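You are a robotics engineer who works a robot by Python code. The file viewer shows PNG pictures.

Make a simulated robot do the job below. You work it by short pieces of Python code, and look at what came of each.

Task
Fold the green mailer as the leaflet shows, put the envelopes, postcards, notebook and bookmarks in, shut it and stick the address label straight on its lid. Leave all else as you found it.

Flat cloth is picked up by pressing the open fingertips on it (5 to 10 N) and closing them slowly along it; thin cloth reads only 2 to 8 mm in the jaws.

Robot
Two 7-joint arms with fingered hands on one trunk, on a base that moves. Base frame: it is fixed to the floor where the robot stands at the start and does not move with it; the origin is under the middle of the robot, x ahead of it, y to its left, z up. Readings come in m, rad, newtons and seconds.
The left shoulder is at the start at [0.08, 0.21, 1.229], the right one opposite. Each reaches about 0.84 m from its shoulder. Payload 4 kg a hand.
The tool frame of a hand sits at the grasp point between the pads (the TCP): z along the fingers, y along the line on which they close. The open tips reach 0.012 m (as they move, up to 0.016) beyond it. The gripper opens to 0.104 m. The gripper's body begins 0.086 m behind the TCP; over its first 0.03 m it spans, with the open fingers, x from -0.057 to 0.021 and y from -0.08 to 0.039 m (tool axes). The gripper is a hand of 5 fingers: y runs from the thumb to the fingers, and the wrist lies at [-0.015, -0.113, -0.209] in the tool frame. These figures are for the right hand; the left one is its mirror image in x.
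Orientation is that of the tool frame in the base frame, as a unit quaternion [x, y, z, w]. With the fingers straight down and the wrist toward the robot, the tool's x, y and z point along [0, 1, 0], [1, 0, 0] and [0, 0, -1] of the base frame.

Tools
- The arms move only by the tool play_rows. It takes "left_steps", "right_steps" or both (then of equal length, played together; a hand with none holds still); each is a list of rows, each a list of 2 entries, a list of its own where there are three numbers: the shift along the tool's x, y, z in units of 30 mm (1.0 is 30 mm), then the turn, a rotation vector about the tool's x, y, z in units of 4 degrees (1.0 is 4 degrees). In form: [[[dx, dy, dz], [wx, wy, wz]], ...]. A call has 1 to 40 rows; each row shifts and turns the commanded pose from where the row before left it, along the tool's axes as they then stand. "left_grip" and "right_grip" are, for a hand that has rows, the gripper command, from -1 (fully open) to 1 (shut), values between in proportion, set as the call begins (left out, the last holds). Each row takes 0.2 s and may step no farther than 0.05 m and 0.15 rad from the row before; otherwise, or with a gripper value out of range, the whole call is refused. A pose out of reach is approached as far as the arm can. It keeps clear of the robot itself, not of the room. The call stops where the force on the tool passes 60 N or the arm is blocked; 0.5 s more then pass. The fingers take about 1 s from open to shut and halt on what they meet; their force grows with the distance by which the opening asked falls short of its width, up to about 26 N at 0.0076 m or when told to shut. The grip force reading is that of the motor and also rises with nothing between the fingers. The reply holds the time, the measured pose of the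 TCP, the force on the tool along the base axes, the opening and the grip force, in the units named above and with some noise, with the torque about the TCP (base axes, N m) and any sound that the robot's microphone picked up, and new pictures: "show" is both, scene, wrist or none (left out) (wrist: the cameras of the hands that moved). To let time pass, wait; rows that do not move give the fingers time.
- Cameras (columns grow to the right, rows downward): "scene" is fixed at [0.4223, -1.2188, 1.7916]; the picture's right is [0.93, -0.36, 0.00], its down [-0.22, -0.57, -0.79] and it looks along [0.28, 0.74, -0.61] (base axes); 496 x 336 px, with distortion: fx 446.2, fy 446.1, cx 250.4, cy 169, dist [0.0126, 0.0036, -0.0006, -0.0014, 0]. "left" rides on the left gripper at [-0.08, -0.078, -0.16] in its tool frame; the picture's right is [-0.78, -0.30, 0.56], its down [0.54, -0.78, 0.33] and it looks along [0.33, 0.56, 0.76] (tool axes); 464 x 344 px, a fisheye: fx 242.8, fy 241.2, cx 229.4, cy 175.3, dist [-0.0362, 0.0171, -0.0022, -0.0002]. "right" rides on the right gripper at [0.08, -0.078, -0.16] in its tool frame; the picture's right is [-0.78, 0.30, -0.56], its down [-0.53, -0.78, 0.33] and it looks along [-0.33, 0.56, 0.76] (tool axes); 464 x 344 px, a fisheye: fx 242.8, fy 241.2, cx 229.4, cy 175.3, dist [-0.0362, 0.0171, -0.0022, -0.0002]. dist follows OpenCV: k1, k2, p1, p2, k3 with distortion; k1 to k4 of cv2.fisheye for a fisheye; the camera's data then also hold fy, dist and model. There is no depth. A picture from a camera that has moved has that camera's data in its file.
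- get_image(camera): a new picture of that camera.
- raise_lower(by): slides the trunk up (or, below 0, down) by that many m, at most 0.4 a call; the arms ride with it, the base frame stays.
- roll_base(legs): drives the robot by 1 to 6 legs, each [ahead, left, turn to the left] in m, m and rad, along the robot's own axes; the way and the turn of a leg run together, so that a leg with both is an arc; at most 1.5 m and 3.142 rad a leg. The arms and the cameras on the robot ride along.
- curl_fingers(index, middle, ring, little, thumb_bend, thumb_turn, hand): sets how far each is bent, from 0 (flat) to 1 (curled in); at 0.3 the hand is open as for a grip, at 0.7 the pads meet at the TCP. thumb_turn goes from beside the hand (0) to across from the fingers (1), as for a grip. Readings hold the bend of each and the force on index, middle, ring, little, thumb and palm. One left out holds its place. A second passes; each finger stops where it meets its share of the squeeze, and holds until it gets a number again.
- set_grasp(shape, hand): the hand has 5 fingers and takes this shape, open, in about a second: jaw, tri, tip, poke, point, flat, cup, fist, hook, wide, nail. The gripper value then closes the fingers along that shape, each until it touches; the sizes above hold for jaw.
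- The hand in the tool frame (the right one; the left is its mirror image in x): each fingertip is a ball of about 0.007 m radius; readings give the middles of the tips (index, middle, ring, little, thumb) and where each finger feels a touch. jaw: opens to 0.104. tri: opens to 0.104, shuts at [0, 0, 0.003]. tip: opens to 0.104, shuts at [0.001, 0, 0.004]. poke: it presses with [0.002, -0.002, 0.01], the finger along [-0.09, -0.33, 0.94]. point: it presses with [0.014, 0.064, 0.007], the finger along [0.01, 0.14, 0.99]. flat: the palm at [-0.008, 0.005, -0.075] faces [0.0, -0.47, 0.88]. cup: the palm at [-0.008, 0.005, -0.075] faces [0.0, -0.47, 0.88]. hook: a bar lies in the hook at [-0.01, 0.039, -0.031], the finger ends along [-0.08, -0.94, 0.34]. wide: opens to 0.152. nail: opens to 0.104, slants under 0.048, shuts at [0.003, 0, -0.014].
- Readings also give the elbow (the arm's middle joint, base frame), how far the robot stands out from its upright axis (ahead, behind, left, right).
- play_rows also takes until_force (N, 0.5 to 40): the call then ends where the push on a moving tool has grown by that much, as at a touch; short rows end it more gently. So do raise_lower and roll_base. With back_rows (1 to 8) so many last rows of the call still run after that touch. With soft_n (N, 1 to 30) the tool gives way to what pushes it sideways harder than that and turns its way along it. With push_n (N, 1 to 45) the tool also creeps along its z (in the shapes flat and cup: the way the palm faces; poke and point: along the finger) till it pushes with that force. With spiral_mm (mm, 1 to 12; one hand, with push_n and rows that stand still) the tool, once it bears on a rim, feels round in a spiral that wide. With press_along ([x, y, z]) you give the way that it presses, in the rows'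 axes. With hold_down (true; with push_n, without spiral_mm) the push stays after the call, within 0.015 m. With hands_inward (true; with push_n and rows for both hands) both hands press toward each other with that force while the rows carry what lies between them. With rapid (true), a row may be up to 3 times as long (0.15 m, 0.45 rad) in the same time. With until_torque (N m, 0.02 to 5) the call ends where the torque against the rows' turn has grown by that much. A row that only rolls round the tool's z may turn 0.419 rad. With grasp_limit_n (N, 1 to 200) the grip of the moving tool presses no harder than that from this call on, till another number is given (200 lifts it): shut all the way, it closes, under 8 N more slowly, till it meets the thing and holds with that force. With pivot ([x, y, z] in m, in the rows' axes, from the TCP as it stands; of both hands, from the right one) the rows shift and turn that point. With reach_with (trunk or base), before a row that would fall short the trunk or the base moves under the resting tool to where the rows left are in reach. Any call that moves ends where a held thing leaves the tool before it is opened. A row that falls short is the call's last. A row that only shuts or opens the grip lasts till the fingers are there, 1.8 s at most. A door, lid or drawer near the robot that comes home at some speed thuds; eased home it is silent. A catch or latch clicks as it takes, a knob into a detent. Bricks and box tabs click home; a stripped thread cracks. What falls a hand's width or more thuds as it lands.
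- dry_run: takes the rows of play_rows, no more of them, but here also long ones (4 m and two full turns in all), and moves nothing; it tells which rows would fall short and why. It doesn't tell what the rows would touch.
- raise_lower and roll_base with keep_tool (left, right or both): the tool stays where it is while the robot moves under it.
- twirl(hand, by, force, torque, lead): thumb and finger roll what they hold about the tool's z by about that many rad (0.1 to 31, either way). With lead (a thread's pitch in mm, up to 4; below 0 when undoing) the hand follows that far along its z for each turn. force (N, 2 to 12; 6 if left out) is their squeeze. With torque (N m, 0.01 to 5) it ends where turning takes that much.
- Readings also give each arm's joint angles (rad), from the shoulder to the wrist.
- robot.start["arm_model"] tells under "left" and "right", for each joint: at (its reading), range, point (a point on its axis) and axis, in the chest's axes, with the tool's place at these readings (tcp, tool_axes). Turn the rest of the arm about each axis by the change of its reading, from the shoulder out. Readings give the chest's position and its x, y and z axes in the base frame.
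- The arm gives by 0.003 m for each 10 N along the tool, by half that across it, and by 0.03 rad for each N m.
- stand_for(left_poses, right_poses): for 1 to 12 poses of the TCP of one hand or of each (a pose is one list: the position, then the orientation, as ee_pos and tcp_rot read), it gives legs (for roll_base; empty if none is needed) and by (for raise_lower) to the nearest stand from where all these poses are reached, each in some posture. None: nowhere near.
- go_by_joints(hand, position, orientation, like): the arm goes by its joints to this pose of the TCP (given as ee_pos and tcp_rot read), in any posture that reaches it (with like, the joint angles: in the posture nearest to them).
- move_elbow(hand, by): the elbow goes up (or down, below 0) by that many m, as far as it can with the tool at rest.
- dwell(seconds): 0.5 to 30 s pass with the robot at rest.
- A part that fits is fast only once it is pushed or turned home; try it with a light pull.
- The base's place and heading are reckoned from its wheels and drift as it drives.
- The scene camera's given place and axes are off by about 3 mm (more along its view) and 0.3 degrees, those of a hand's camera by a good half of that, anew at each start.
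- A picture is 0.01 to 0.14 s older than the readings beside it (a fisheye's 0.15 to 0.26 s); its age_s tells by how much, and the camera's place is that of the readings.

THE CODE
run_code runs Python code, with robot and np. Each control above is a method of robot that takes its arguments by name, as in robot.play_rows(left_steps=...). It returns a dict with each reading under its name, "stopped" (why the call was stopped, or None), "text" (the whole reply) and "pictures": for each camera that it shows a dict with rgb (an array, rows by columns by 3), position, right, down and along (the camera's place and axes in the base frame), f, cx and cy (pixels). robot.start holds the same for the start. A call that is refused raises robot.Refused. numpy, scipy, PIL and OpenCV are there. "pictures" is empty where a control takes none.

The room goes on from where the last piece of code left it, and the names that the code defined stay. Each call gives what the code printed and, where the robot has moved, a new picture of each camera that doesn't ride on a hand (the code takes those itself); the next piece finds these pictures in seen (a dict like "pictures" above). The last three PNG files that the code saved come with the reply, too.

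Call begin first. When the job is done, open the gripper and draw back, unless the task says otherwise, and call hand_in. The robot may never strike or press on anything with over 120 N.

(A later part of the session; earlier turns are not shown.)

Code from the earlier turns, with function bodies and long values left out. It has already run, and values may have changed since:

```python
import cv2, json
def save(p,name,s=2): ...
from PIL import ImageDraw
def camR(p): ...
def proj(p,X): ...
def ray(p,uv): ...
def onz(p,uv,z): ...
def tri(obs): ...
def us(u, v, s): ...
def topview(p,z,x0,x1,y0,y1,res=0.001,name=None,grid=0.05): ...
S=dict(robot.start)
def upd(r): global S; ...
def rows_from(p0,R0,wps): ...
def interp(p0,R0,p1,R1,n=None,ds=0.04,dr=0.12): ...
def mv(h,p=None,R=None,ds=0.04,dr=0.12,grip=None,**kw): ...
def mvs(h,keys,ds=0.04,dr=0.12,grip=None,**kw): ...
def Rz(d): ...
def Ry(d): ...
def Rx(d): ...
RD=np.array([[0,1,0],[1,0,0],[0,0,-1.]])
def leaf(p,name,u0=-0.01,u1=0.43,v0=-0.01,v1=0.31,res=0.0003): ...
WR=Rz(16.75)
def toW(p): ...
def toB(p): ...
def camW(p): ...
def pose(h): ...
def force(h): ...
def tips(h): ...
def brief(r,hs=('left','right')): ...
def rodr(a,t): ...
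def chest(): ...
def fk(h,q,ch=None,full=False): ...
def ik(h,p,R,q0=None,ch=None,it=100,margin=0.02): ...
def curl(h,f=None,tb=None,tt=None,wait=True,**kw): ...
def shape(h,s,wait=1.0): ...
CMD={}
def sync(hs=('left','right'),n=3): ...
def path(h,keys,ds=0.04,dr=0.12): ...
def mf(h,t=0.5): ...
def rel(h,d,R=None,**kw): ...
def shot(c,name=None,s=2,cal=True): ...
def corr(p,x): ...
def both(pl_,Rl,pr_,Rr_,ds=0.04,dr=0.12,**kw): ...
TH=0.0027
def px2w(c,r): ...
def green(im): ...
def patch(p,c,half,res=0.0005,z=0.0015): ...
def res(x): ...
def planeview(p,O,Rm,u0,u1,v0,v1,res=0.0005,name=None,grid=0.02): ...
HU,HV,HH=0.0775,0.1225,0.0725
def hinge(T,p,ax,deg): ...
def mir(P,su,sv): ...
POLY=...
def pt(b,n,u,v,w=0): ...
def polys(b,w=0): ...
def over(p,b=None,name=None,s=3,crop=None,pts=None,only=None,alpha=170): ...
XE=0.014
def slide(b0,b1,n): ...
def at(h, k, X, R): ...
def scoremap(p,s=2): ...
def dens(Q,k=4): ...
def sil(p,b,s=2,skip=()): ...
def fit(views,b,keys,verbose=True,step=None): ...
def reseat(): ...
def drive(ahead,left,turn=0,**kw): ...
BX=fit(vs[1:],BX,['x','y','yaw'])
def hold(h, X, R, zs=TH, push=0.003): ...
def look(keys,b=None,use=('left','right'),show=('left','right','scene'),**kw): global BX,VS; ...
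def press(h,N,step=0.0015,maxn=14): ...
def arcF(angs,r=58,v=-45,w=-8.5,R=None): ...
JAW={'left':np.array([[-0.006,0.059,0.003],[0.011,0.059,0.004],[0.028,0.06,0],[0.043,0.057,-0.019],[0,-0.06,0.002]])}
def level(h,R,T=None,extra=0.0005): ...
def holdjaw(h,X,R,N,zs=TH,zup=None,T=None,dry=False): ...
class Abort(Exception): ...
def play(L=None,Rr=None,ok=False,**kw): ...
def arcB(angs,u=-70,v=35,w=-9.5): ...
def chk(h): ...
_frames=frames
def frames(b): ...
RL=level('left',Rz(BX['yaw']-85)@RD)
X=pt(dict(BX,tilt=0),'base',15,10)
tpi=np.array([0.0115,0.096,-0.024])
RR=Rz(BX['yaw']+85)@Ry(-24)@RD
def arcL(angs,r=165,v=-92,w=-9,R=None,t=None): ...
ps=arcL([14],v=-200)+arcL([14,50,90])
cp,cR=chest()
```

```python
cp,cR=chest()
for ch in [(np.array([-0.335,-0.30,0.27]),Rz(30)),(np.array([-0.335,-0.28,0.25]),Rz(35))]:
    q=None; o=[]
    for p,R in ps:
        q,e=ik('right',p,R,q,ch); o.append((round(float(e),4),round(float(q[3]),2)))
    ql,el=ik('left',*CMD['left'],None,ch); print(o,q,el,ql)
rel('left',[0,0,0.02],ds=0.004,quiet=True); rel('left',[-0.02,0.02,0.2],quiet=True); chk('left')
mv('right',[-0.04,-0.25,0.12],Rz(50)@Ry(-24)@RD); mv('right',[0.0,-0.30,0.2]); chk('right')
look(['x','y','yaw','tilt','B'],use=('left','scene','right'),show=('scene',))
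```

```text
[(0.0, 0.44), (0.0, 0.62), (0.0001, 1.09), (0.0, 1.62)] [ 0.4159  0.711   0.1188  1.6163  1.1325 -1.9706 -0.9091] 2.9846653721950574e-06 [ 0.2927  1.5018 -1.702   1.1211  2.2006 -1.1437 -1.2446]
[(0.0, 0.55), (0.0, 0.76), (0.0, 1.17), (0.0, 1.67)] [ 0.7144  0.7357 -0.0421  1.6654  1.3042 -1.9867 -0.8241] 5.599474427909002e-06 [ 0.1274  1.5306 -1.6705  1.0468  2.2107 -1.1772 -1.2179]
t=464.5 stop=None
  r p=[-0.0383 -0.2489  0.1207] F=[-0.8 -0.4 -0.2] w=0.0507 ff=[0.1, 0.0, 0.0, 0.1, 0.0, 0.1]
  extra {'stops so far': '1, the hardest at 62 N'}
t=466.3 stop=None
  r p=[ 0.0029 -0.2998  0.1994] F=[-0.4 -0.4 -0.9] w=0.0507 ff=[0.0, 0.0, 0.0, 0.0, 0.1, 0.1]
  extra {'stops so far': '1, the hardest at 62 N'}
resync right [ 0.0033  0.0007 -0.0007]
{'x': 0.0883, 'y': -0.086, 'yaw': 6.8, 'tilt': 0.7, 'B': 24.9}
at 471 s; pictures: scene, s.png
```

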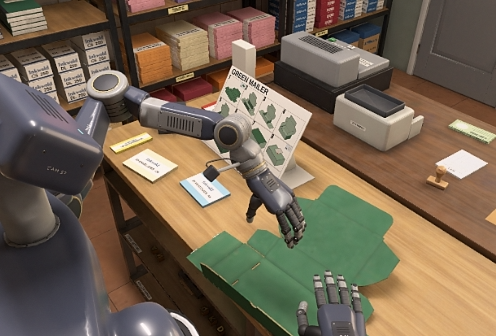

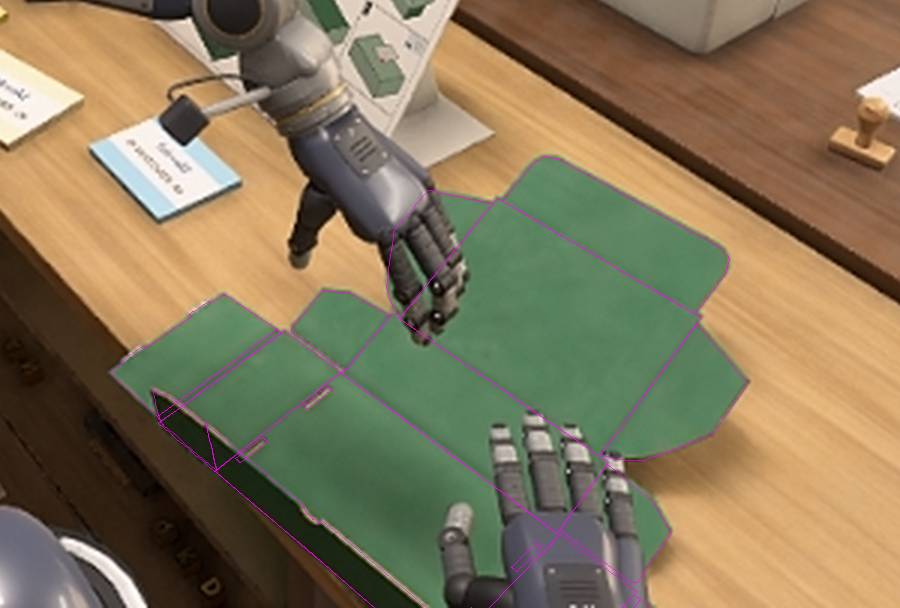

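```python
def goto(x,y,hd):
    cp,cR=chest(); h0=np.degrees(np.arctan2(cR[1,0],cR[0,0]))
    d=Rz(h0).T@np.array([x-cp[0],y-cp[1],0])
    legs=[[float(d[0]),float(d[1]),0.0]]
    if abs(hd-h0)>0.5: legs.append([0.0,0.0,float(np.radians(hd-h0))])
    r=upd(robot.roll_base(legs=legs)); sync(); brief(r); print(chest()[0],np.degrees(np.arctan2(chest()[1][1,0],chest()[1][0,0])))
def trunk(by,**kw):
    r=upd(robot.raise_lower(by=by,**kw)); sync(); brief(r); print(chest()[0])
goto(-0.34,-0.28,30)
trunk(-0.09)
look(['x','y','yaw','B'],dict(BX,tilt=0),use=('left','right'))
```

```text
t=476.5 stop=None
  l p=[ 0.0593 -0.0373  0.2238] F=[0.2 0.1 1.1] w=0.0952 ff=[0.0, 0.0, 0.0, 0.0, 0.0, 0.0]
  r p=[ 0.1126 -0.2886  0.1987] F=[ 0.1 -0.7 -1.1] w=0.0506 ff=[0.0, 0.1, 0.0, 0.1, 0.0, 0.0]
  extra {'stops so far': '1, the hardest at 62 N'}
[-0.342  -0.2752  0.3702] 29.518169624802336
t=481.3 stop=None
  l p=[ 0.0605 -0.0354  0.1332] F=[ 0.4 -0.3 -0.2] w=0.0952 ff=[0.0, 0.0, 0.0, 0.0, 0.1, 0.0]
  r p=[ 0.1132 -0.2874  0.1098] F=[-0.6 -0.7  0.1] w=0.0507 ff=[0.1, 0.0, 0.0, 0.0, 0.0, 0.0]
  extra {'stops so far': '1, the hardest at 62 N'}
[-0.3412 -0.2756  0.2792]
{'x': 0.0888, 'y': -0.0846, 'yaw': 7.2, 'B': 23.4}
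at 486 s; pictures: scene, l.png, r.png, s.png
```

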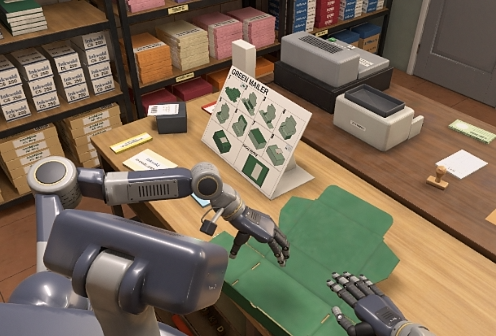

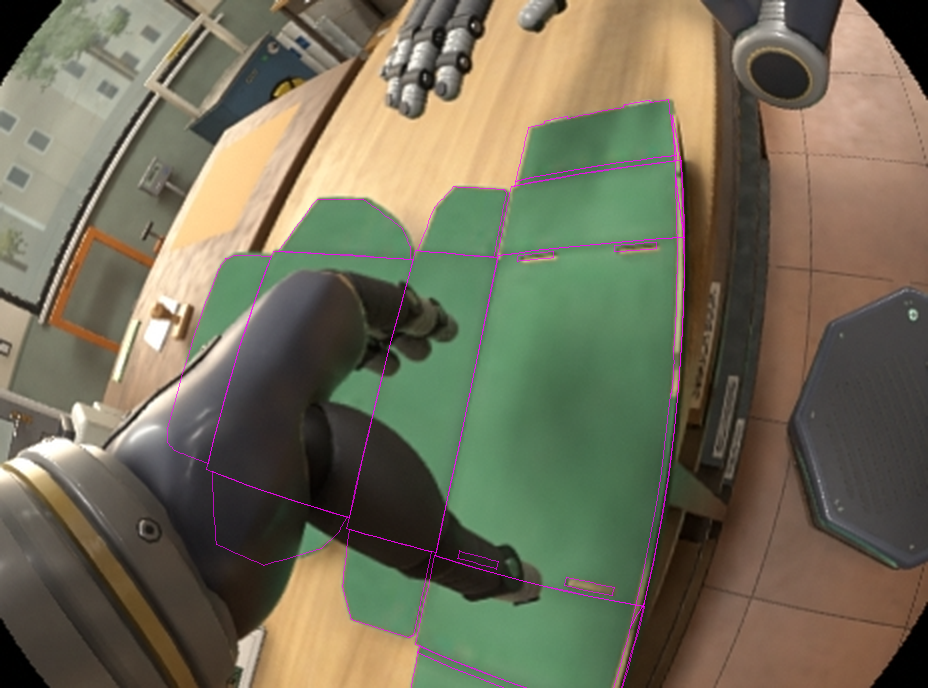

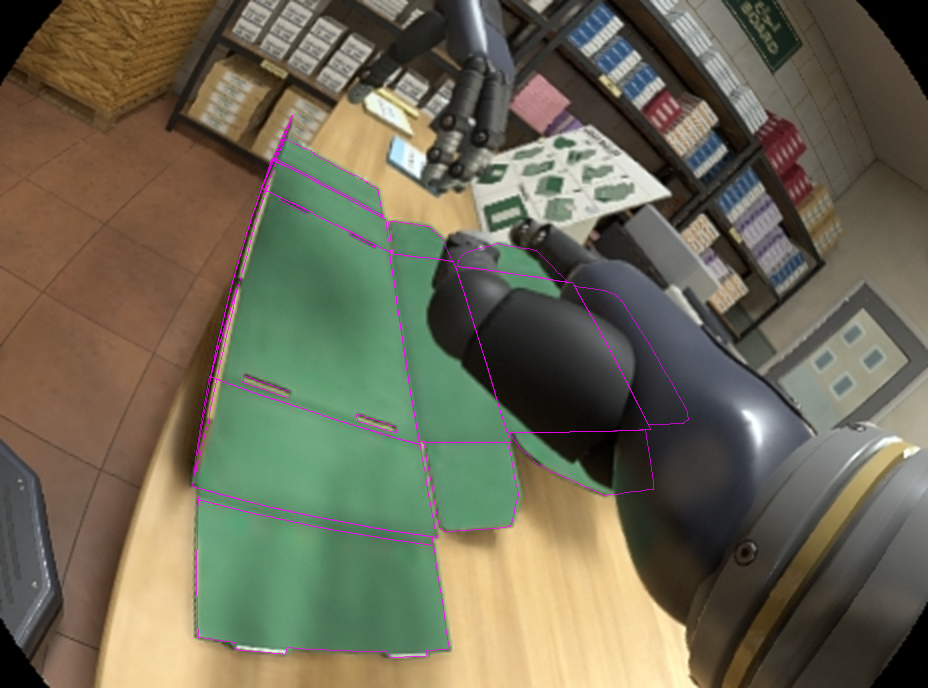

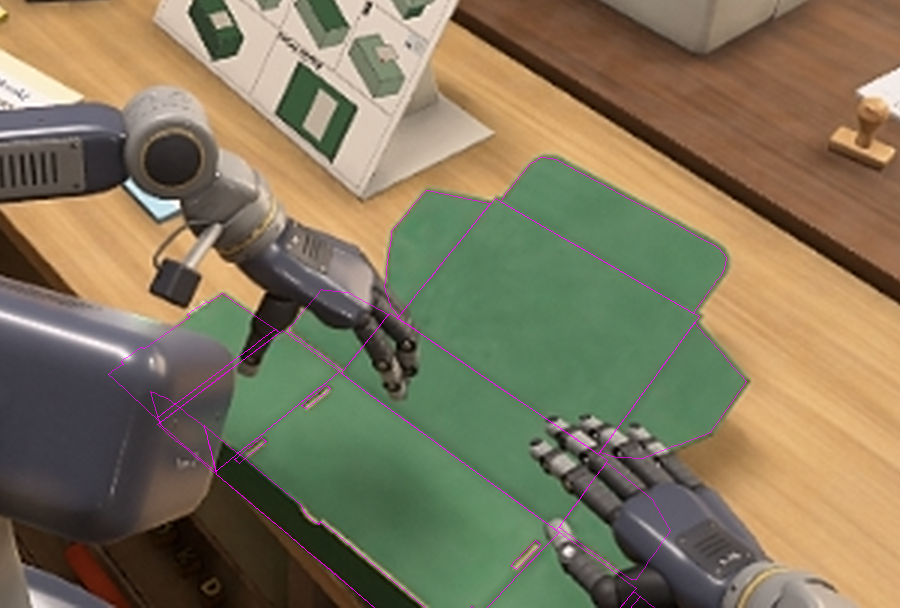

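```python
MCP=np.array([[0.008,0.024,-0.066],[-0.011,0.028,-0.064],[-0.029,0.024,-0.066],[-0.046,0.016,-0.070]])
FL=np.array([0.0835,0.0895,0.0845,0.070])
def handsph(h,T):
    T=np.array(T,float)*([1,1,1] if h=='right' else [-1,1,1]); out=[]
    def seg(a,b,r0,r1,n,nm):
        for t in np.linspace(0,1,n): out.append((a+(b-a)*t,r0+(r1-r0)*t,nm))
    for i in range(4):
        a=MCP[i]; b=T[i]; d=np.linalg.norm(b-a); l1=0.47*FL[i]; l2=max(0.53*FL[i]*(1-0.25*(1-d/FL[i])),d-l1+1e-4)
        c=np.clip((l1*l1+d*d-l2*l2)/(2*l1*d),-1,1); e=(b-a)/d; n=np.cross(e,[1,0,0]); n/=np.linalg.norm(n)
        p=a+l1*(c*e+np.sqrt(1-c*c)*n)
        seg(a,p,0.011,0.009,4,'f%d'%i); seg(p,b,0.009,0.007,6,'f%d'%i)
    cm=np.array([0.006,-0.036,-0.098]); b=T[4]; d=np.linalg.norm(b-cm); e=(b-cm)/d
    n=np.array([0.3,-1,0.0]); n-=e*(n@e); n/=np.linalg.norm(n); hgt=np.sqrt(max(0.052**2-(d/2)**2,0)); p=(cm+b)/2+n*hgt*0.8
    seg(cm,p,0.016,0.012,5,'th'); seg(p,b,0.011,0.008,6,'th')
    for x0,x1,i in [(0.003,0.008,0),(-0.011,-0.011,1),(-0.024,-0.029,2),(-0.036,-0.046,3)]:
        seg(np.array([x0,-0.042,-0.112]),MCP[i]+[0,-0.008,-0.006],0.017,0.013,5,'palm')
    seg(np.array([-0.015,-0.058,-0.135]),np.array([-0.015,-0.113,-0.209]),0.031,0.038,5,'wrist')
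    out.append((np.array([0.086,-0.086,-0.170]),0.022,'cam')); seg(np.array([0.075,-0.088,-0.175]),np.array([0.01,-0.088,-0.175]),0.008,0.008,5,'cam')
    P=np.array([o[0] for o in out])*([1,1,1] if h=='right' else [-1,1,1])
    return P,np.array([o[1] for o in out]),[o[2] for o in out]
def sph(h,p=None,R=None,T=None,q=None):
    if p is None: p,R=pose(h)
    P,r,n=handsph(h,S[h+'_fingertips'] if T is None else T); P=P@R.T+p
    if q is not None:
        pts=fk(h,q,full=True)[2]
        A_=np.vstack([np.linspace(pts[3],pts[4],3),np.linspace(pts[4],pts[5],5)]); P=np.vstack([P,A_]); r=np.r_[r,[0.055,0.05,0.045],np.linspace(0.045,0.036,5)]; n=n+['elbow']*3+['fore']*5
    return P,r,n
def drawsph(I,p,P,r,s):
    D=ImageDraw.Draw(I,'RGBA')
    for x,rr in zip(P,r):
        u,v=(proj(p,x)+0.5)*s-0.5; k=rr/np.linalg.norm(x-p['position'])*p['f']*s
        if u>-1000: D.ellipse([u-k,v-k,u+k,v+k],outline=(255,255,0,140))
    return I
I=over(VS['scene'],None,s=5)
for h in ('left','right'): drawsph(I,VS['scene'],*sph(h,q=S[h+'_joint angles'])[:2],5)
I.crop((700,750,2300,1680)).save('a.png')
drawsph(over(VS['right'],None,s=3),VS['right'],*sph('left')[:2],3).save('b.png')
drawsph(over(VS['left'],None,s=3),VS['left'],*sph('right',q=S['right_joint angles'])[:2],3).save('c.png')
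print(toW(S['right_elbow']),toW(S['left_elbow']))
```

```text
[-0.0621 -0.4375  0.0001] [-0.2673  0.21    0.3636]
at 486 s; pictures: a.png, b.png, c.png
```

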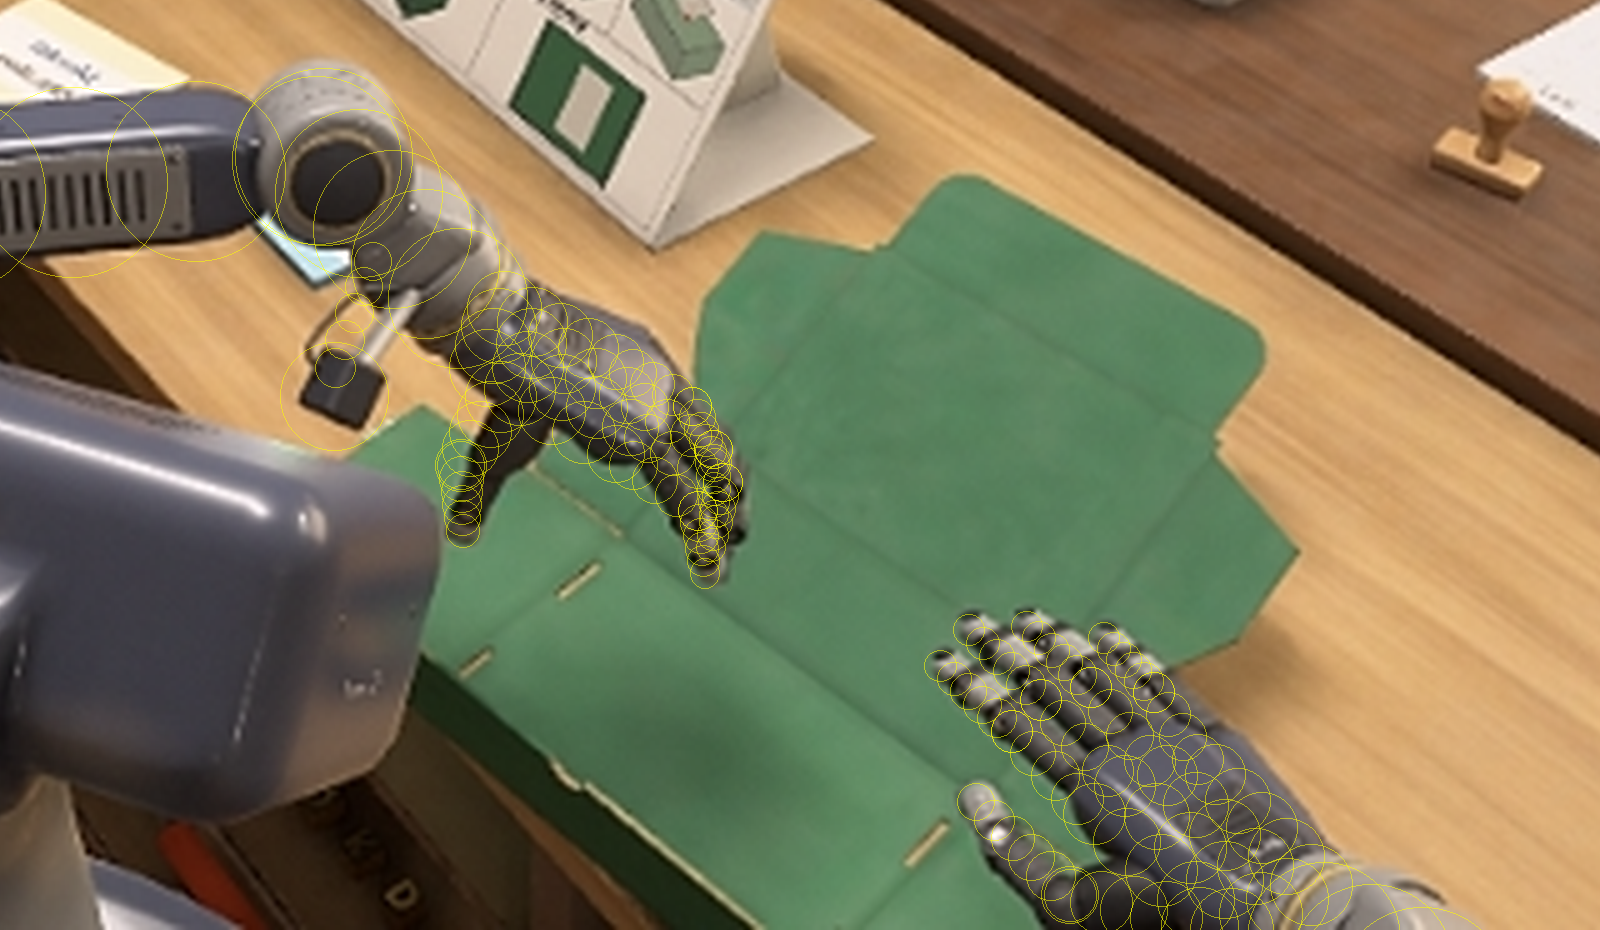

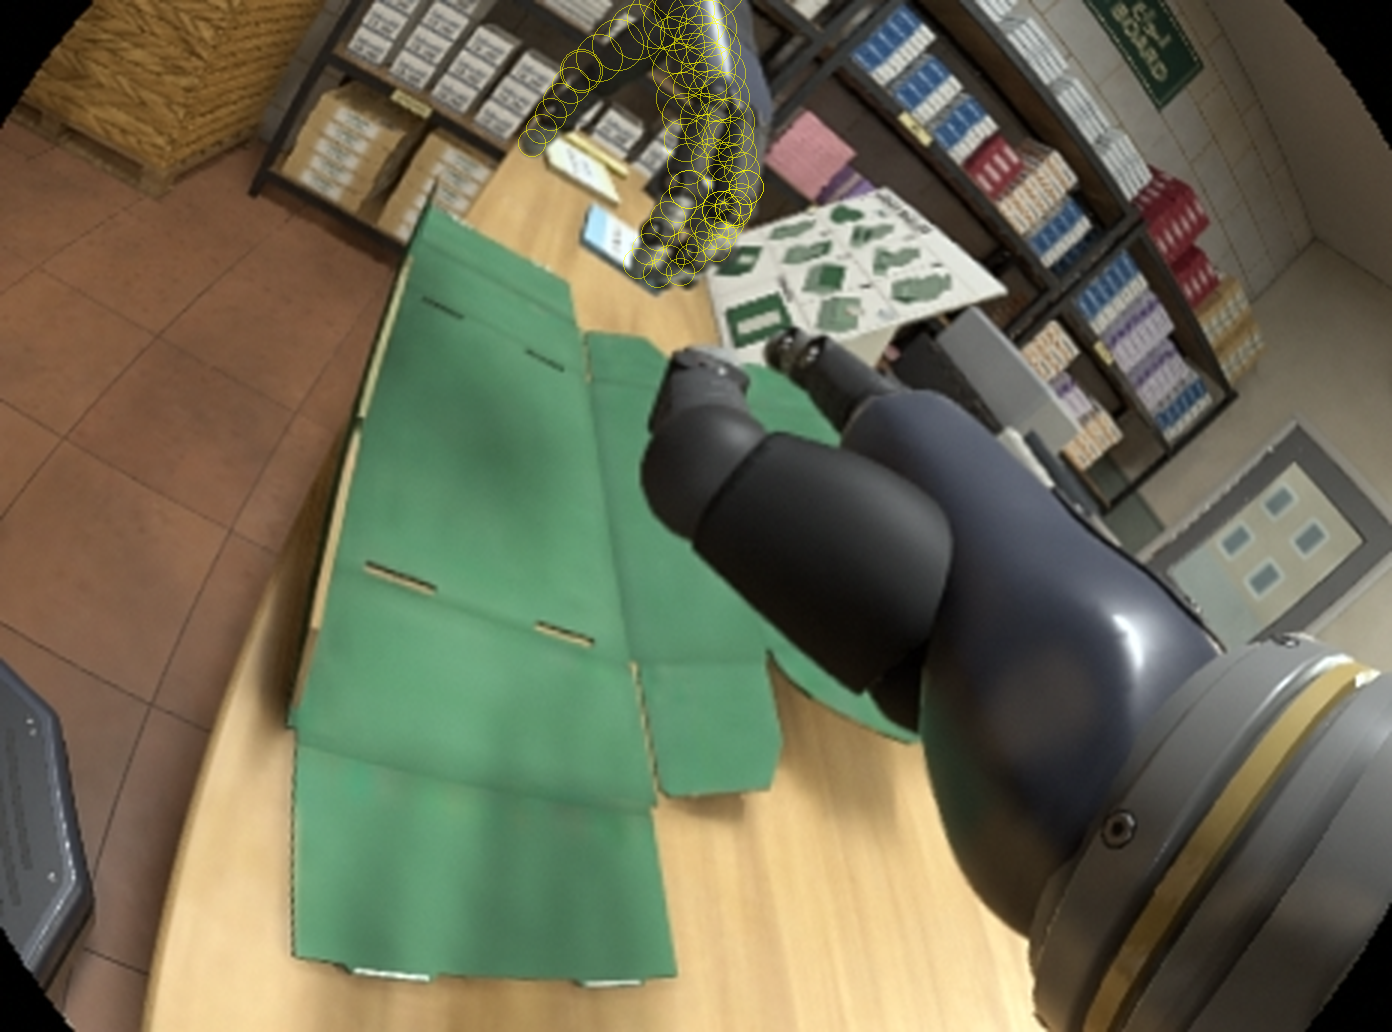

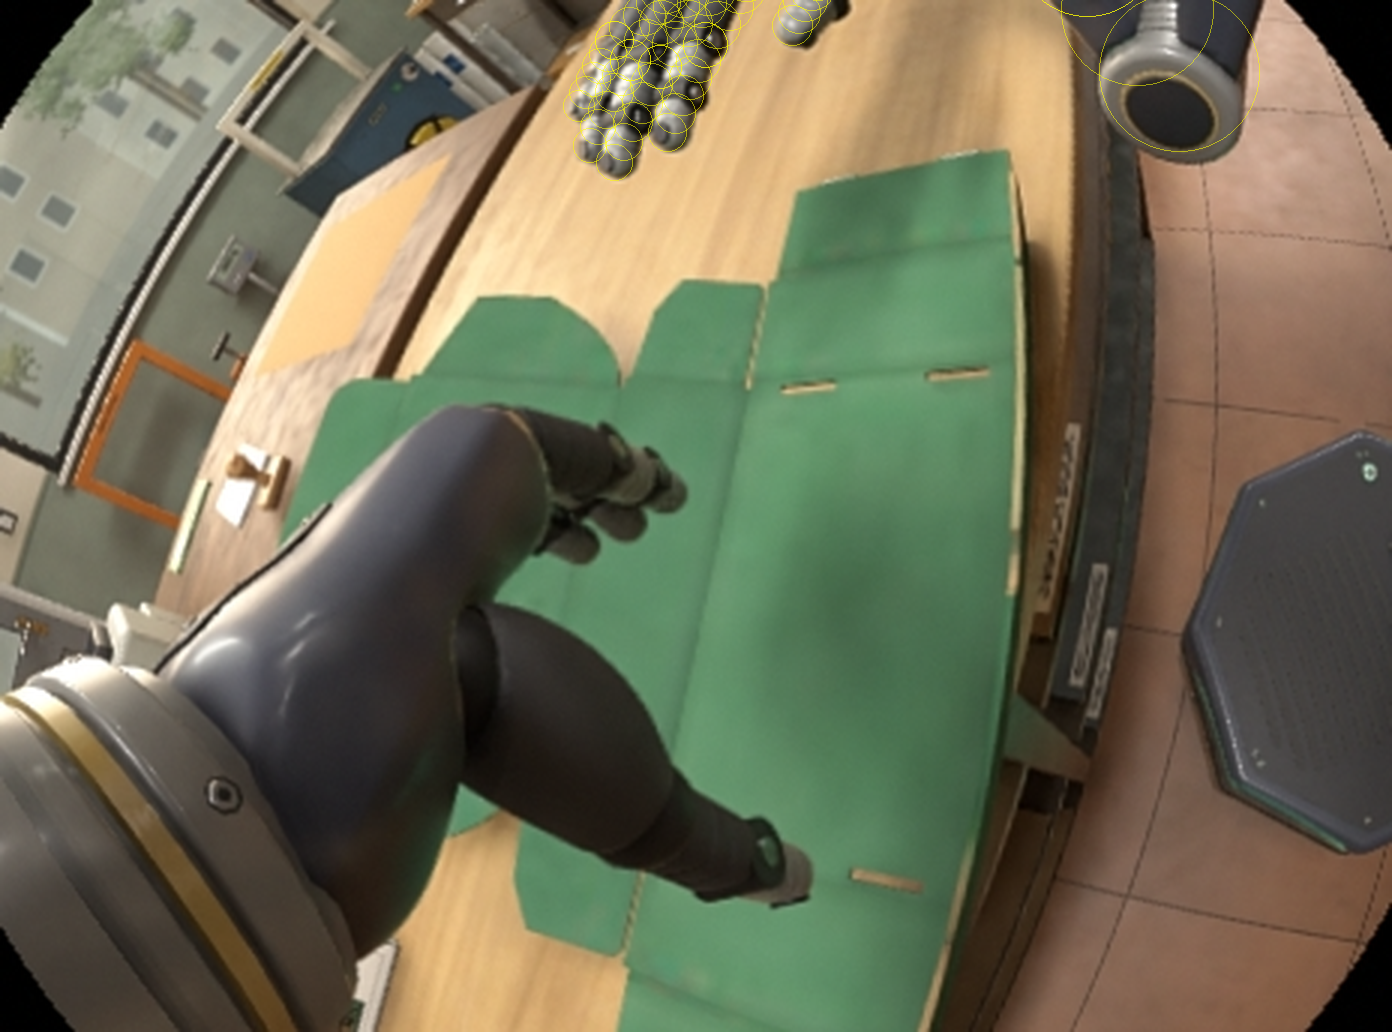

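```python
r=upd(robot.move_elbow(hand='right',by=0.25)); print(toW(S['right_elbow']),r['stopped'],S['right_joint angles']); chk('right')
def pdist(P,b,skip=()):
    T=frames(b); out={}
    for n,Pn in POLY.items():
        if n in skip: continue
        L=(P-T[n][1])@T[n][0]; Q=np.array(Pn)/1000; Q2=np.roll(Q,-1,0); e=Q2-Q
        w=L[:,None,:2]-Q[None]; t=np.clip((w*e).sum(-1)/(e*e).sum(-1),0,1); d=np.linalg.norm(w-t[...,None]*e,axis=-1).min(1)
        x=L[:,0,None]; y=L[:,1,None]
        cr=((Q[:,1]>y)!=(Q2[:,1]>y))&(x<(Q2[:,0]-Q[:,0])*(y-Q[:,1])/(Q2[:,1]-Q[:,1]+1e-12)+Q[:,0])
        d[cr.sum(1)%2==1]=0
        out[n]=np.hypot(d,L[:,2])-TH/2
    return out
def clear(h,p,R,b=None,T=None,q=None,lim=0.008,other=None):
    b=BX if b is None else b
    P,r,nm=sph(h,p,R,T,q); D=pdist(P,b)
    D['table']=np.where(P[:,0]>XE,P[:,2],np.hypot(XE-P[:,0],np.maximum(P[:,2],0)))
    if other is not None:
        P2,r2,_=other; D['other']=(np.linalg.norm(P[:,None]-P2[None],axis=-1)-r2).min(1)
    res={}
    for n,d in D.items():
        d=d-r
        for k in np.where(d<lim)[0]:
            key=n+':'+nm[k]; res[key]=min(res.get(key,9),d[k])
    return ' '.join('%s=%.0f'%(k,v*1000) for k,v in sorted(res.items(),key=lambda a:a[1])[:7])
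def check(h,ps,bs=None,T=None,other=None,lim=0.008):
    q=None
    for i,(p,R) in enumerate(ps):
        q,e=ik(h,p,R,q); b=BX if bs is None else bs[i]
        print(i,'ik %.3f'%e if e>0.001 else '',clear(h,p,R,b,T,q,lim,other))
RL=level('left',Rz(BX['yaw']-75)@RD); XL=pt(BX,'base',5,10); OL=sph('left',np.r_[XL[:2],0.013],RL,JAW['left'])
print(clear('left',np.r_[XL[:2],0.013],RL,dict(BX,B=90),JAW['left']))
RR=Rz(BX['yaw']+88)@Ry(-22)@RD
angs=[23,35,50,65,80,90]
ps=arcL([13],r=175,v=-200)+arcL([13],r=175,v=-100)+arcL(angs,r=170,v=-100)
check('right',ps,[BX,BX]+[dict(BX,B=a) for a in angs],other=OL)
```

```text
[-0.0952 -0.7085  0.2426] None [1.772, 1.459, -1.592, 2.075, 2.211, -0.773, -0.895]
base:th=-1 base:f1=1 base:f0=2 table:th=2 table:f1=3 table:f0=4 base:f2=5
0 ik 0.009 
1  
2  dR:f0=-11 dR:th=-7 dR:f1=-5 lid:f0=-2 dR:palm=1 lid:f1=6 dR:f2=6
3  dR:f0=-11 dR:th=-2 lid:f0=-2 dR:f1=-1 dR:palm=2
4  dR:f0=-9 lid:f0=-1 dR:th=3 dR:palm=4 dR:f1=5
5  dR:f0=-7 lid:f0=-1 dR:palm=4 dR:th=6
6  dR:f0=-4 lid:f0=-1 dR:palm=5
7  dR:f0=-2 lid:f0=-0 dR:palm=6
at 492 s; pictures: scene
```

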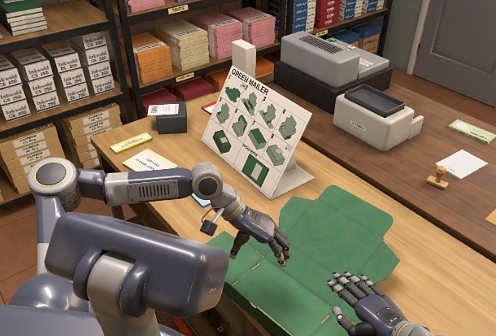

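```python
holdjaw('left',XL,RL,16)
k0=arcL([13],r=165,v=-195)[0]; k1=arcL([13],r=168,v=-100)[0]
keys=[(np.array([0.2,-0.36,0.10]),RR),(k0[0]+[-0.01,0,0.09],RR),k0,k1]
mvs('right',keys+arcL([30,60,90],r=170,v=-100),dry=True)
```

```text
press left [ 0.0918 -0.0771  0.0129] [-1.0253  1.7288 17.52  ] [0.0, 8.6, 0.0, 0.0, 8.7, 0.0]
every row is in reach
right fingertips at the last pose, as now bent (base frame): [[0.853, -0.673, 1.031], [0.87, -0.654, 1.03], [0.894, -0.655, 1.032], [0.923, -0.669, 1.037], [0.85, -0.738, 1.032]]
at 506 s; pictures: scene
```

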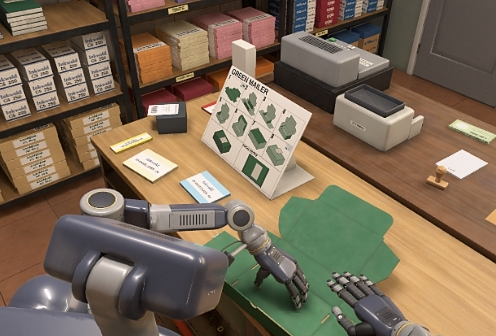

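```python
mvs('right',keys[:3],ds=0.03); print(toW(S['right_elbow']))
mv('right',*k1,ds=0.015); print(mf('right'))
play(Rr=arcL(np.arange(16,61,3),r=170,v=-100)); print(mf('right'),WR.T@S['left_mean force'])
look(['B'],dict(BX,B=60),use=('left','right','scene'))
```

```text
t=510.9 stop=None
  r p=[ 0.3687 -0.3278 -0.0285] F=[-0.5 -0.9  0.2] w=0.0505 ff=[0.0, 0.0, 0.0, 0.0, 0.1, 0.0]
  extra {'left_touch': [None, [0.0092, 0.0616, 0.0132], None, None, [-0.004, -0.0633, 0.0078]], 'stops so far': '1, the hardest at 62 N'}
[ 0.1051 -0.5003  0.1928]
t=513.1 stop=None
  r p=[ 0.3597 -0.2333 -0.0293] F=[-0.8 -0.4 -0.2] w=0.0505 ff=[0.1, 0.0, 0.0, 0.1, 0.0, 0.0]
  extra {'left_touch': [None, [0.0085, 0.0617, 0.0126], None, None, [-0.0046, -0.0629, 0.0079]], 'stops so far': '1, the hardest at 62 N'}
[ 0.1778 -0.4503  0.11  ]
t=517.7 stop=None
  r p=[ 0.2933 -0.2424  0.0809] F=[ 2.6 -0.7 -2.1] w=0.0501 ff=[0.0, 0.0, 0.1, 0.1, 2.0, 0.1]
  extra {'left_touch': [None, [0.0083, 0.0622, 0.0106], None, None, [-0.0035, -0.0641, 0.0081]], 'right_touch': [None, None, None, None, [0.0481, 0.0423, -0.048]], 'stops so far': '1, the hardest at 62 N'}
[ 1.7207 -0.6327 -1.39  ] [-2.235   1.7692 17.07  ]
{'B': 64.0}
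at 520 s; pictures: scene, l.png, r.png, s.png
```

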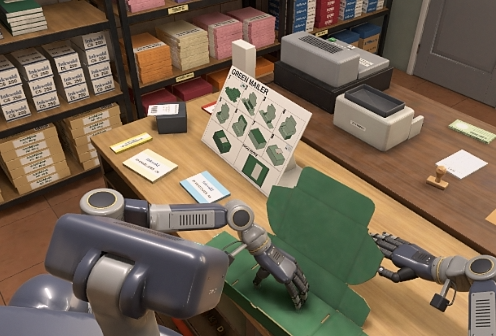

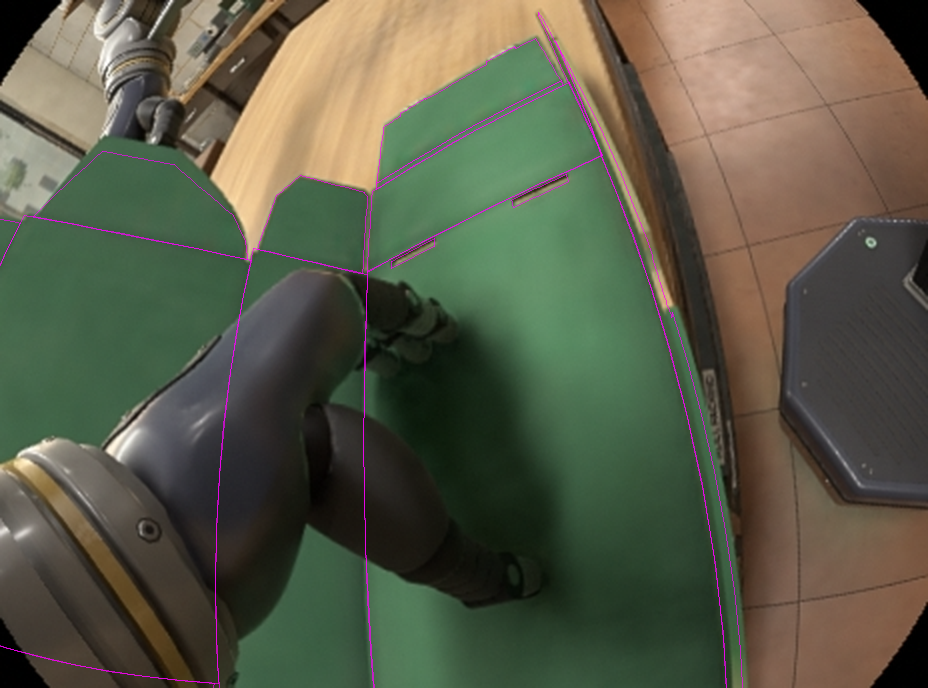

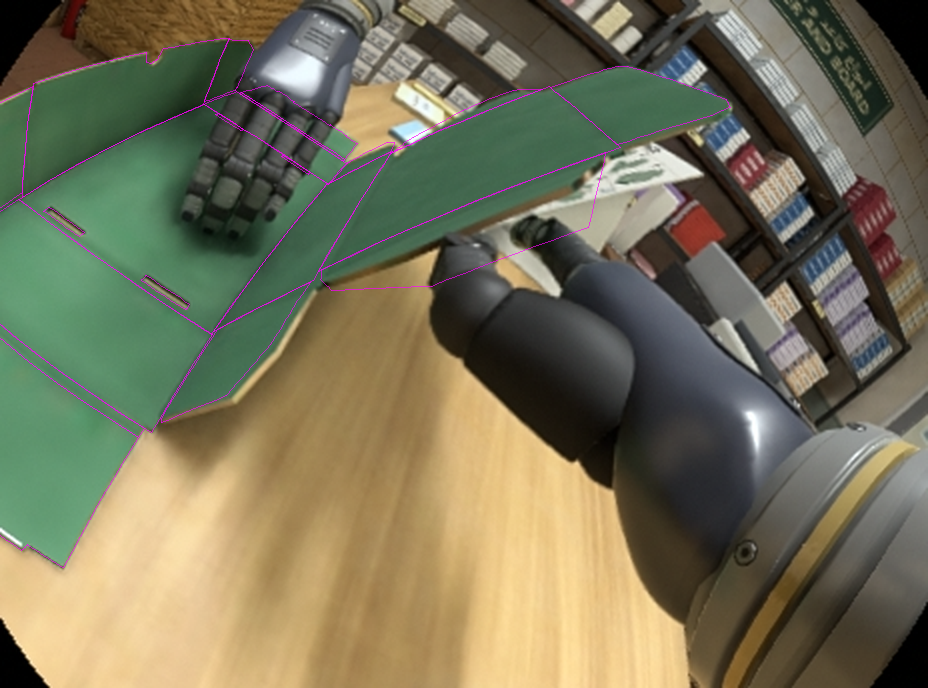

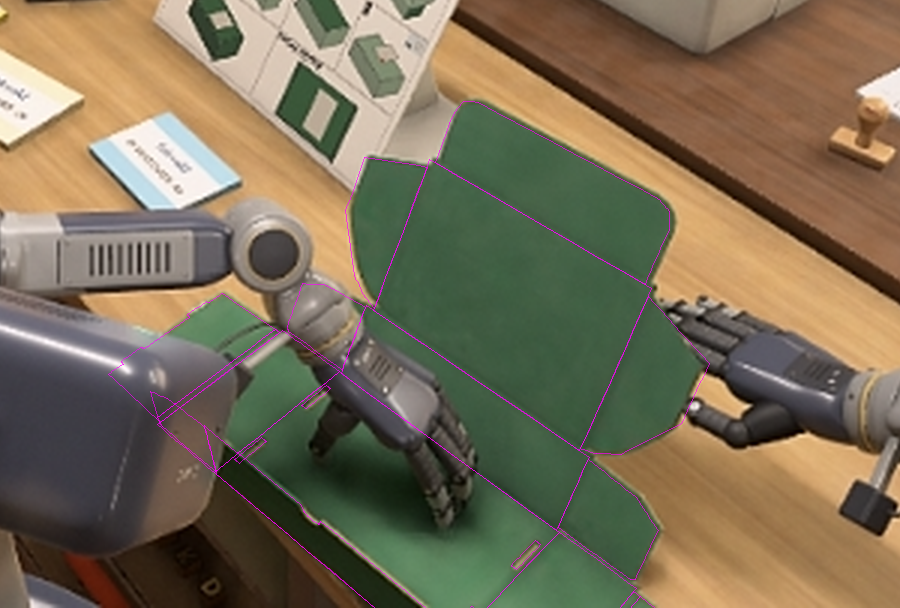

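```python
curl('right',0.0,0.4,1.0); print(S['right_bend'],tips('right'),S['right_finger forces'])
RR=Rz(BX['yaw']+95)@Ry(-22)@RD
angs=[60,75,90]
ps=arcL(angs,r=150,v=-85)
check('right',ps,[dict(BX,B=a) for a in angs],other=sph('left'))
mvs('right',ps,dry=True)
```

```text
[0.0, 0.0, 0.0, 0.0, 0.38, 0.22] [[ 0.2783 -0.1596  0.1464]
 [ 0.2963 -0.148   0.1379]
 [ 0.3195 -0.1573  0.1395]
 [ 0.3434 -0.179   0.1454]
 [ 0.2005 -0.2947  0.1155]] [0.8, 0.0, 0.0, 0.0, 0.0, 0.0]
0  dR:palm=-2 dR:f0=-1 lid:f0=-0
1  dR:palm=2 lid:f0=2 dR:f0=3
2  lid:f0=4 dR:f0=5 dR:palm=6
every row is in reach
right fingertips at the last pose, as now bent (base frame): [[0.843, -0.662, 1.008], [0.861, -0.638, 1.01], [0.885, -0.637, 1.011], [0.916, -0.647, 1.017], [0.833, -0.811, 0.986]]
at 526 s; pictures: scene
```

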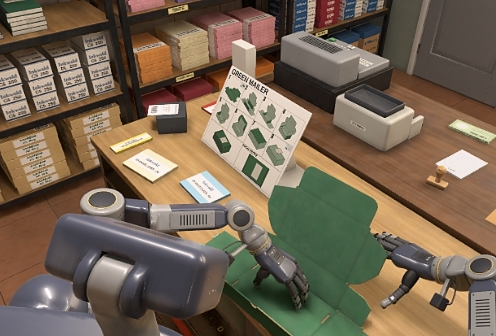

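```python
for i in range(3):
    r=curl('right',None,0.4,1.0); print(S['right_bend'],S['right_fingertips'][4],r['t'])
    if S['right_bend'][5]>0.9: break
play(Rr=path('right',arcL([58],r=150,v=-85),ds=0.01,dr=0.03)+arcL(np.arange(61,93,3),r=150,v=-85)); print(mf('right'),WR.T@S['left_mean force'])
look(['B','lid'],dict(BX,B=88,lid=3),use=('left','right','scene'))
```

```text
[0.0, 0.0, 0.0, 0.0, 0.32, 1.0] [-0.0012, -0.0518, 0.0032] 532.6
t=536.7 stop=None
  r p=[ 0.2096 -0.235   0.0926] F=[ 0.9  0.  -1.2] w=0.1426 ff=[1.0, 0.0, 0.0, 0.1, 0.0, 0.1]
  extra {'left_touch': [None, [0.0091, 0.0601, 0.0114], None, None, [-0.0041, -0.0644, 0.0083]], 'right_touch': [[0.0139, 0.0842, -0.0419], None, None, None, None], 'stops so far': '1, the hardest at 62 N'}
[1.4562 0.3972 1.07  ] [-0.4449  0.4994 16.5   ]
{'B': 93.4, 'lid': 1.6}
at 539 s; pictures: scene, l.png, r.png, s.png
```

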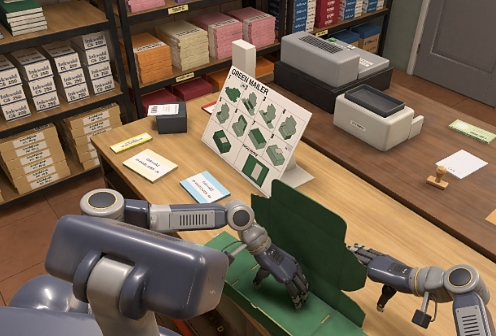

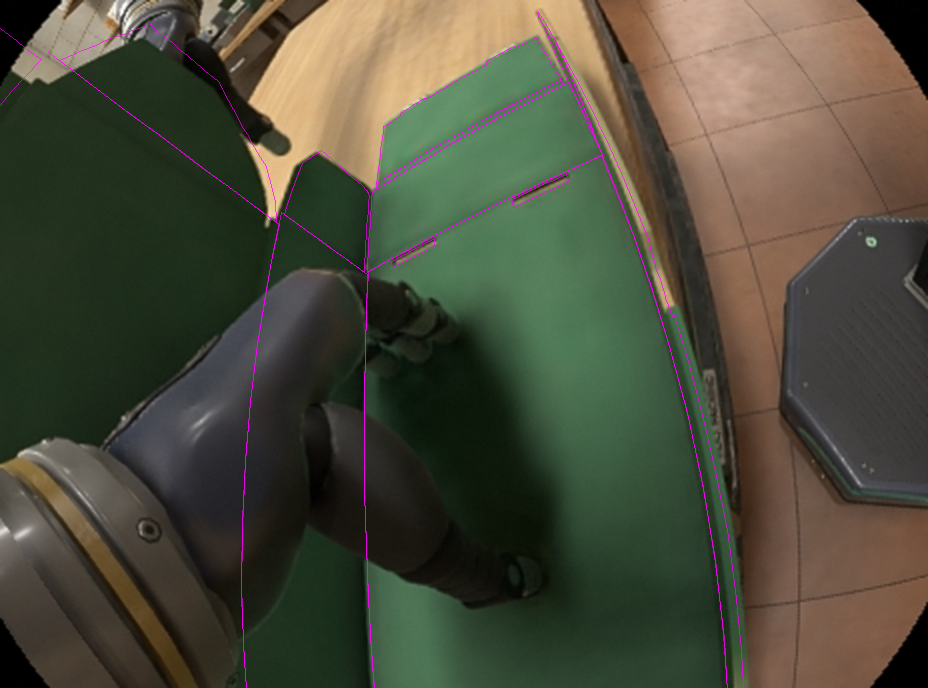

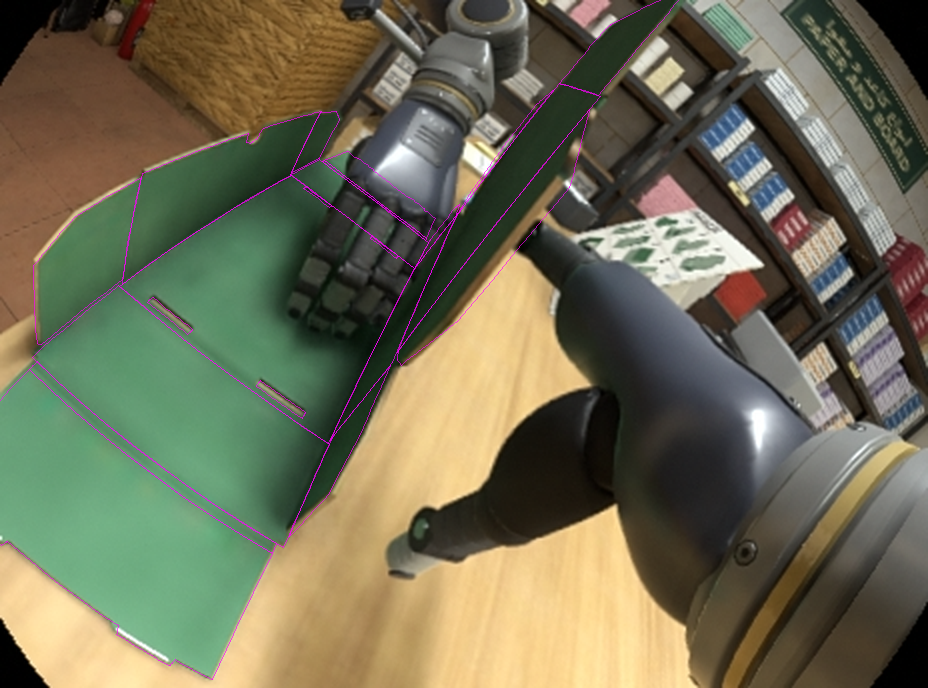

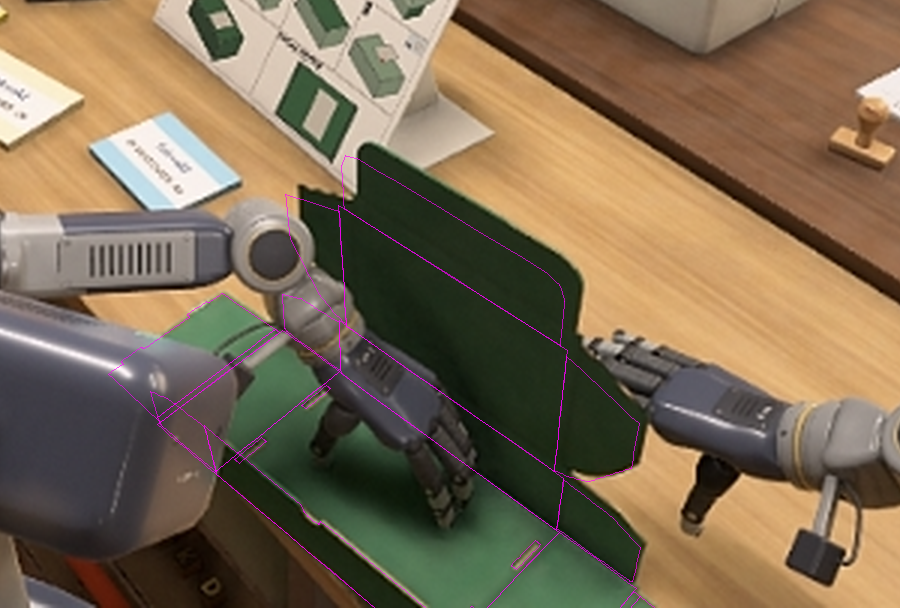

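```python
def scoremap(p,s=2):
    im=cv2.resize(cv2.GaussianBlur(p['rgb'].astype(np.float32),(0,0),0.5),None,fx=s,fy=s,interpolation=cv2.INTER_CUBIC)
    sm=np.maximum(im.sum(-1),0)+10; g=(im[...,1]-im[...,0])/sm; gb=(im[...,1]-im[...,2])/sm
    sc_=np.clip((g-0.025)/0.06,-1,1)
    gray=((np.abs(g)<0.035)&(gb<0.035))|((gb<-0.005)&(g<0.06))|((sm<75)&(g<0.06))
    gray=cv2.dilate(gray.astype(np.uint8),np.ones((3,3)))>0
    sc_[gray]=0
    sc_[(g>0.03)&(gb<0.02)]=-0.5
    return sc_.astype(np.float32)
look(['B','lid'],dict(BX,B=89,lid=3),use=('left','right','scene'),show=())
play(Rr=arcL(np.arange(88,55,-4),r=150,v=-85),quiet=True); print(mf('right'))
look(['B','lid'],dict(BX,B=66,lid=0),use=('left','right','scene'),show=('scene',))
for u,v,yw in [(-30,120,-90),(-30,135,-90),(-35,150,-90),(-25,160,-70),(-20,170,-60),(0,235,0)]:
    R=level('left',Rz(BX['yaw']+yw)@RD); X=pt(BX,'base',u,v)
    print(u,v,yw,ik('left',np.r_[X[:2],0.013],R)[1].round(4),clear('left',np.r_[X[:2],0.02],R,dict(BX,B=116,lid=5),JAW['left'],lim=0.006))
```

```text
{'B': 94.0, 'lid': 0.8}
[-0.0843 -0.0373  0.07  ]
{'B': 64.4, 'lid': -4.1}
-30 120 -90 0.0001 dL:wrist=-22 dL:palm=-18 lid:palm=-4 lid:f3=1 dL:f3=2
-30 135 -90 0.0001 dL:palm=-14 dL:wrist=-9 dL:f3=1 lid:f3=4 lid:palm=6
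-35 150 -90 0.0 dL:palm=-7 dL:f3=5
-25 160 -70 0.0 dL:f3=-3 dL:palm=-0 eBL:f3=5
-20 170 -60 0.0001 eBL:f3=-4 dL:f2=3 eBL:f2=4 dL:f3=5
0 235 0 0.0
at 549 s; pictures: scene, s.png
```

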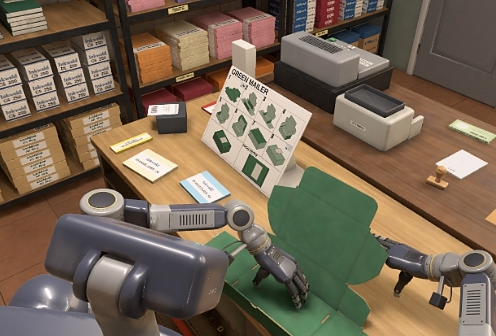

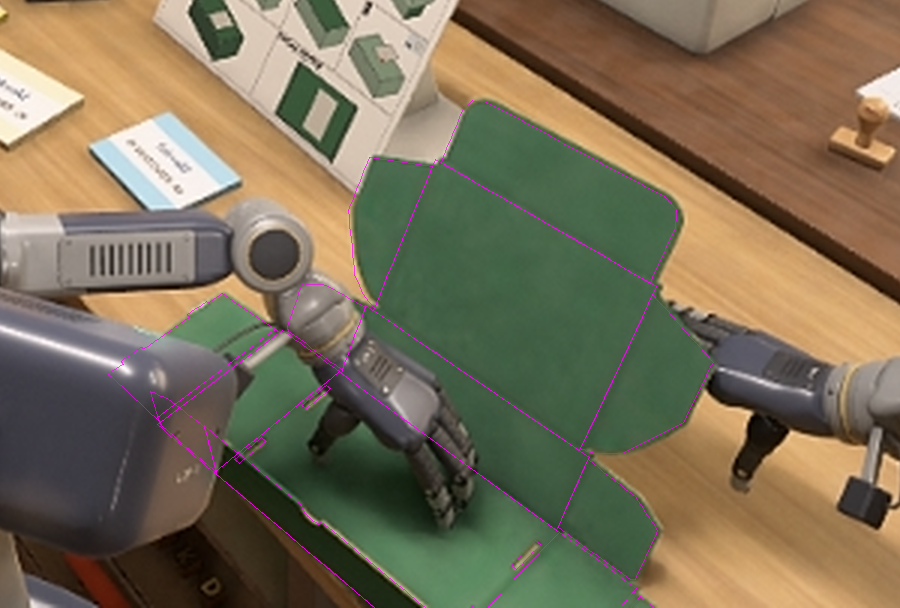

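```python
def grip(h,g,n=6,**kw):
    kw[h+'_grip']=g
    w=[CMD[h]]*n
    return play(L=w if h=='left' else None,Rr=w if h=='right' else None,quiet=True,**kw)
rel('left',[0,0,0.02],ds=0.004,quiet=True); rel('left',[-0.005,0.03,0.09],quiet=True); chk('left')
RL=Rz(BX['yaw']-12)@RD; X=pt(BX,'base',14,232)
mv('left',np.r_[X[:2],0.11],RL,grip=-0.5,quiet=True); upd(robot.dwell(seconds=1))
T=np.array(S['left_fingertips']); print(T)
RL=level('left',RL,JAW['left']*[1,0.78,1])
holdjaw('left',X,RL,18,T=JAW['left']*[1,0.78,1])
look(['x','y','yaw','B','lid'],use=('left','right','scene'))
```

```text
[[-0.0057  0.0462  0.004 ]
 [ 0.0109  0.0462  0.0042]
 [ 0.0281  0.0459 -0.0005]
 [ 0.0431  0.0478 -0.0146]
 [-0.0002 -0.0469  0.0028]]
press left [0.0754 0.1464 0.014 ] [-0.0984  0.3325 18.39  ] [0.2, 4.0, 0.0, 0.0, 13.3, 0.1]
{'x': 0.0898, 'y': -0.0834, 'yaw': 7.1, 'B': 63.7, 'lid': -3.2}
at 566 s; pictures: scene, l.png, r.png, s.png
```

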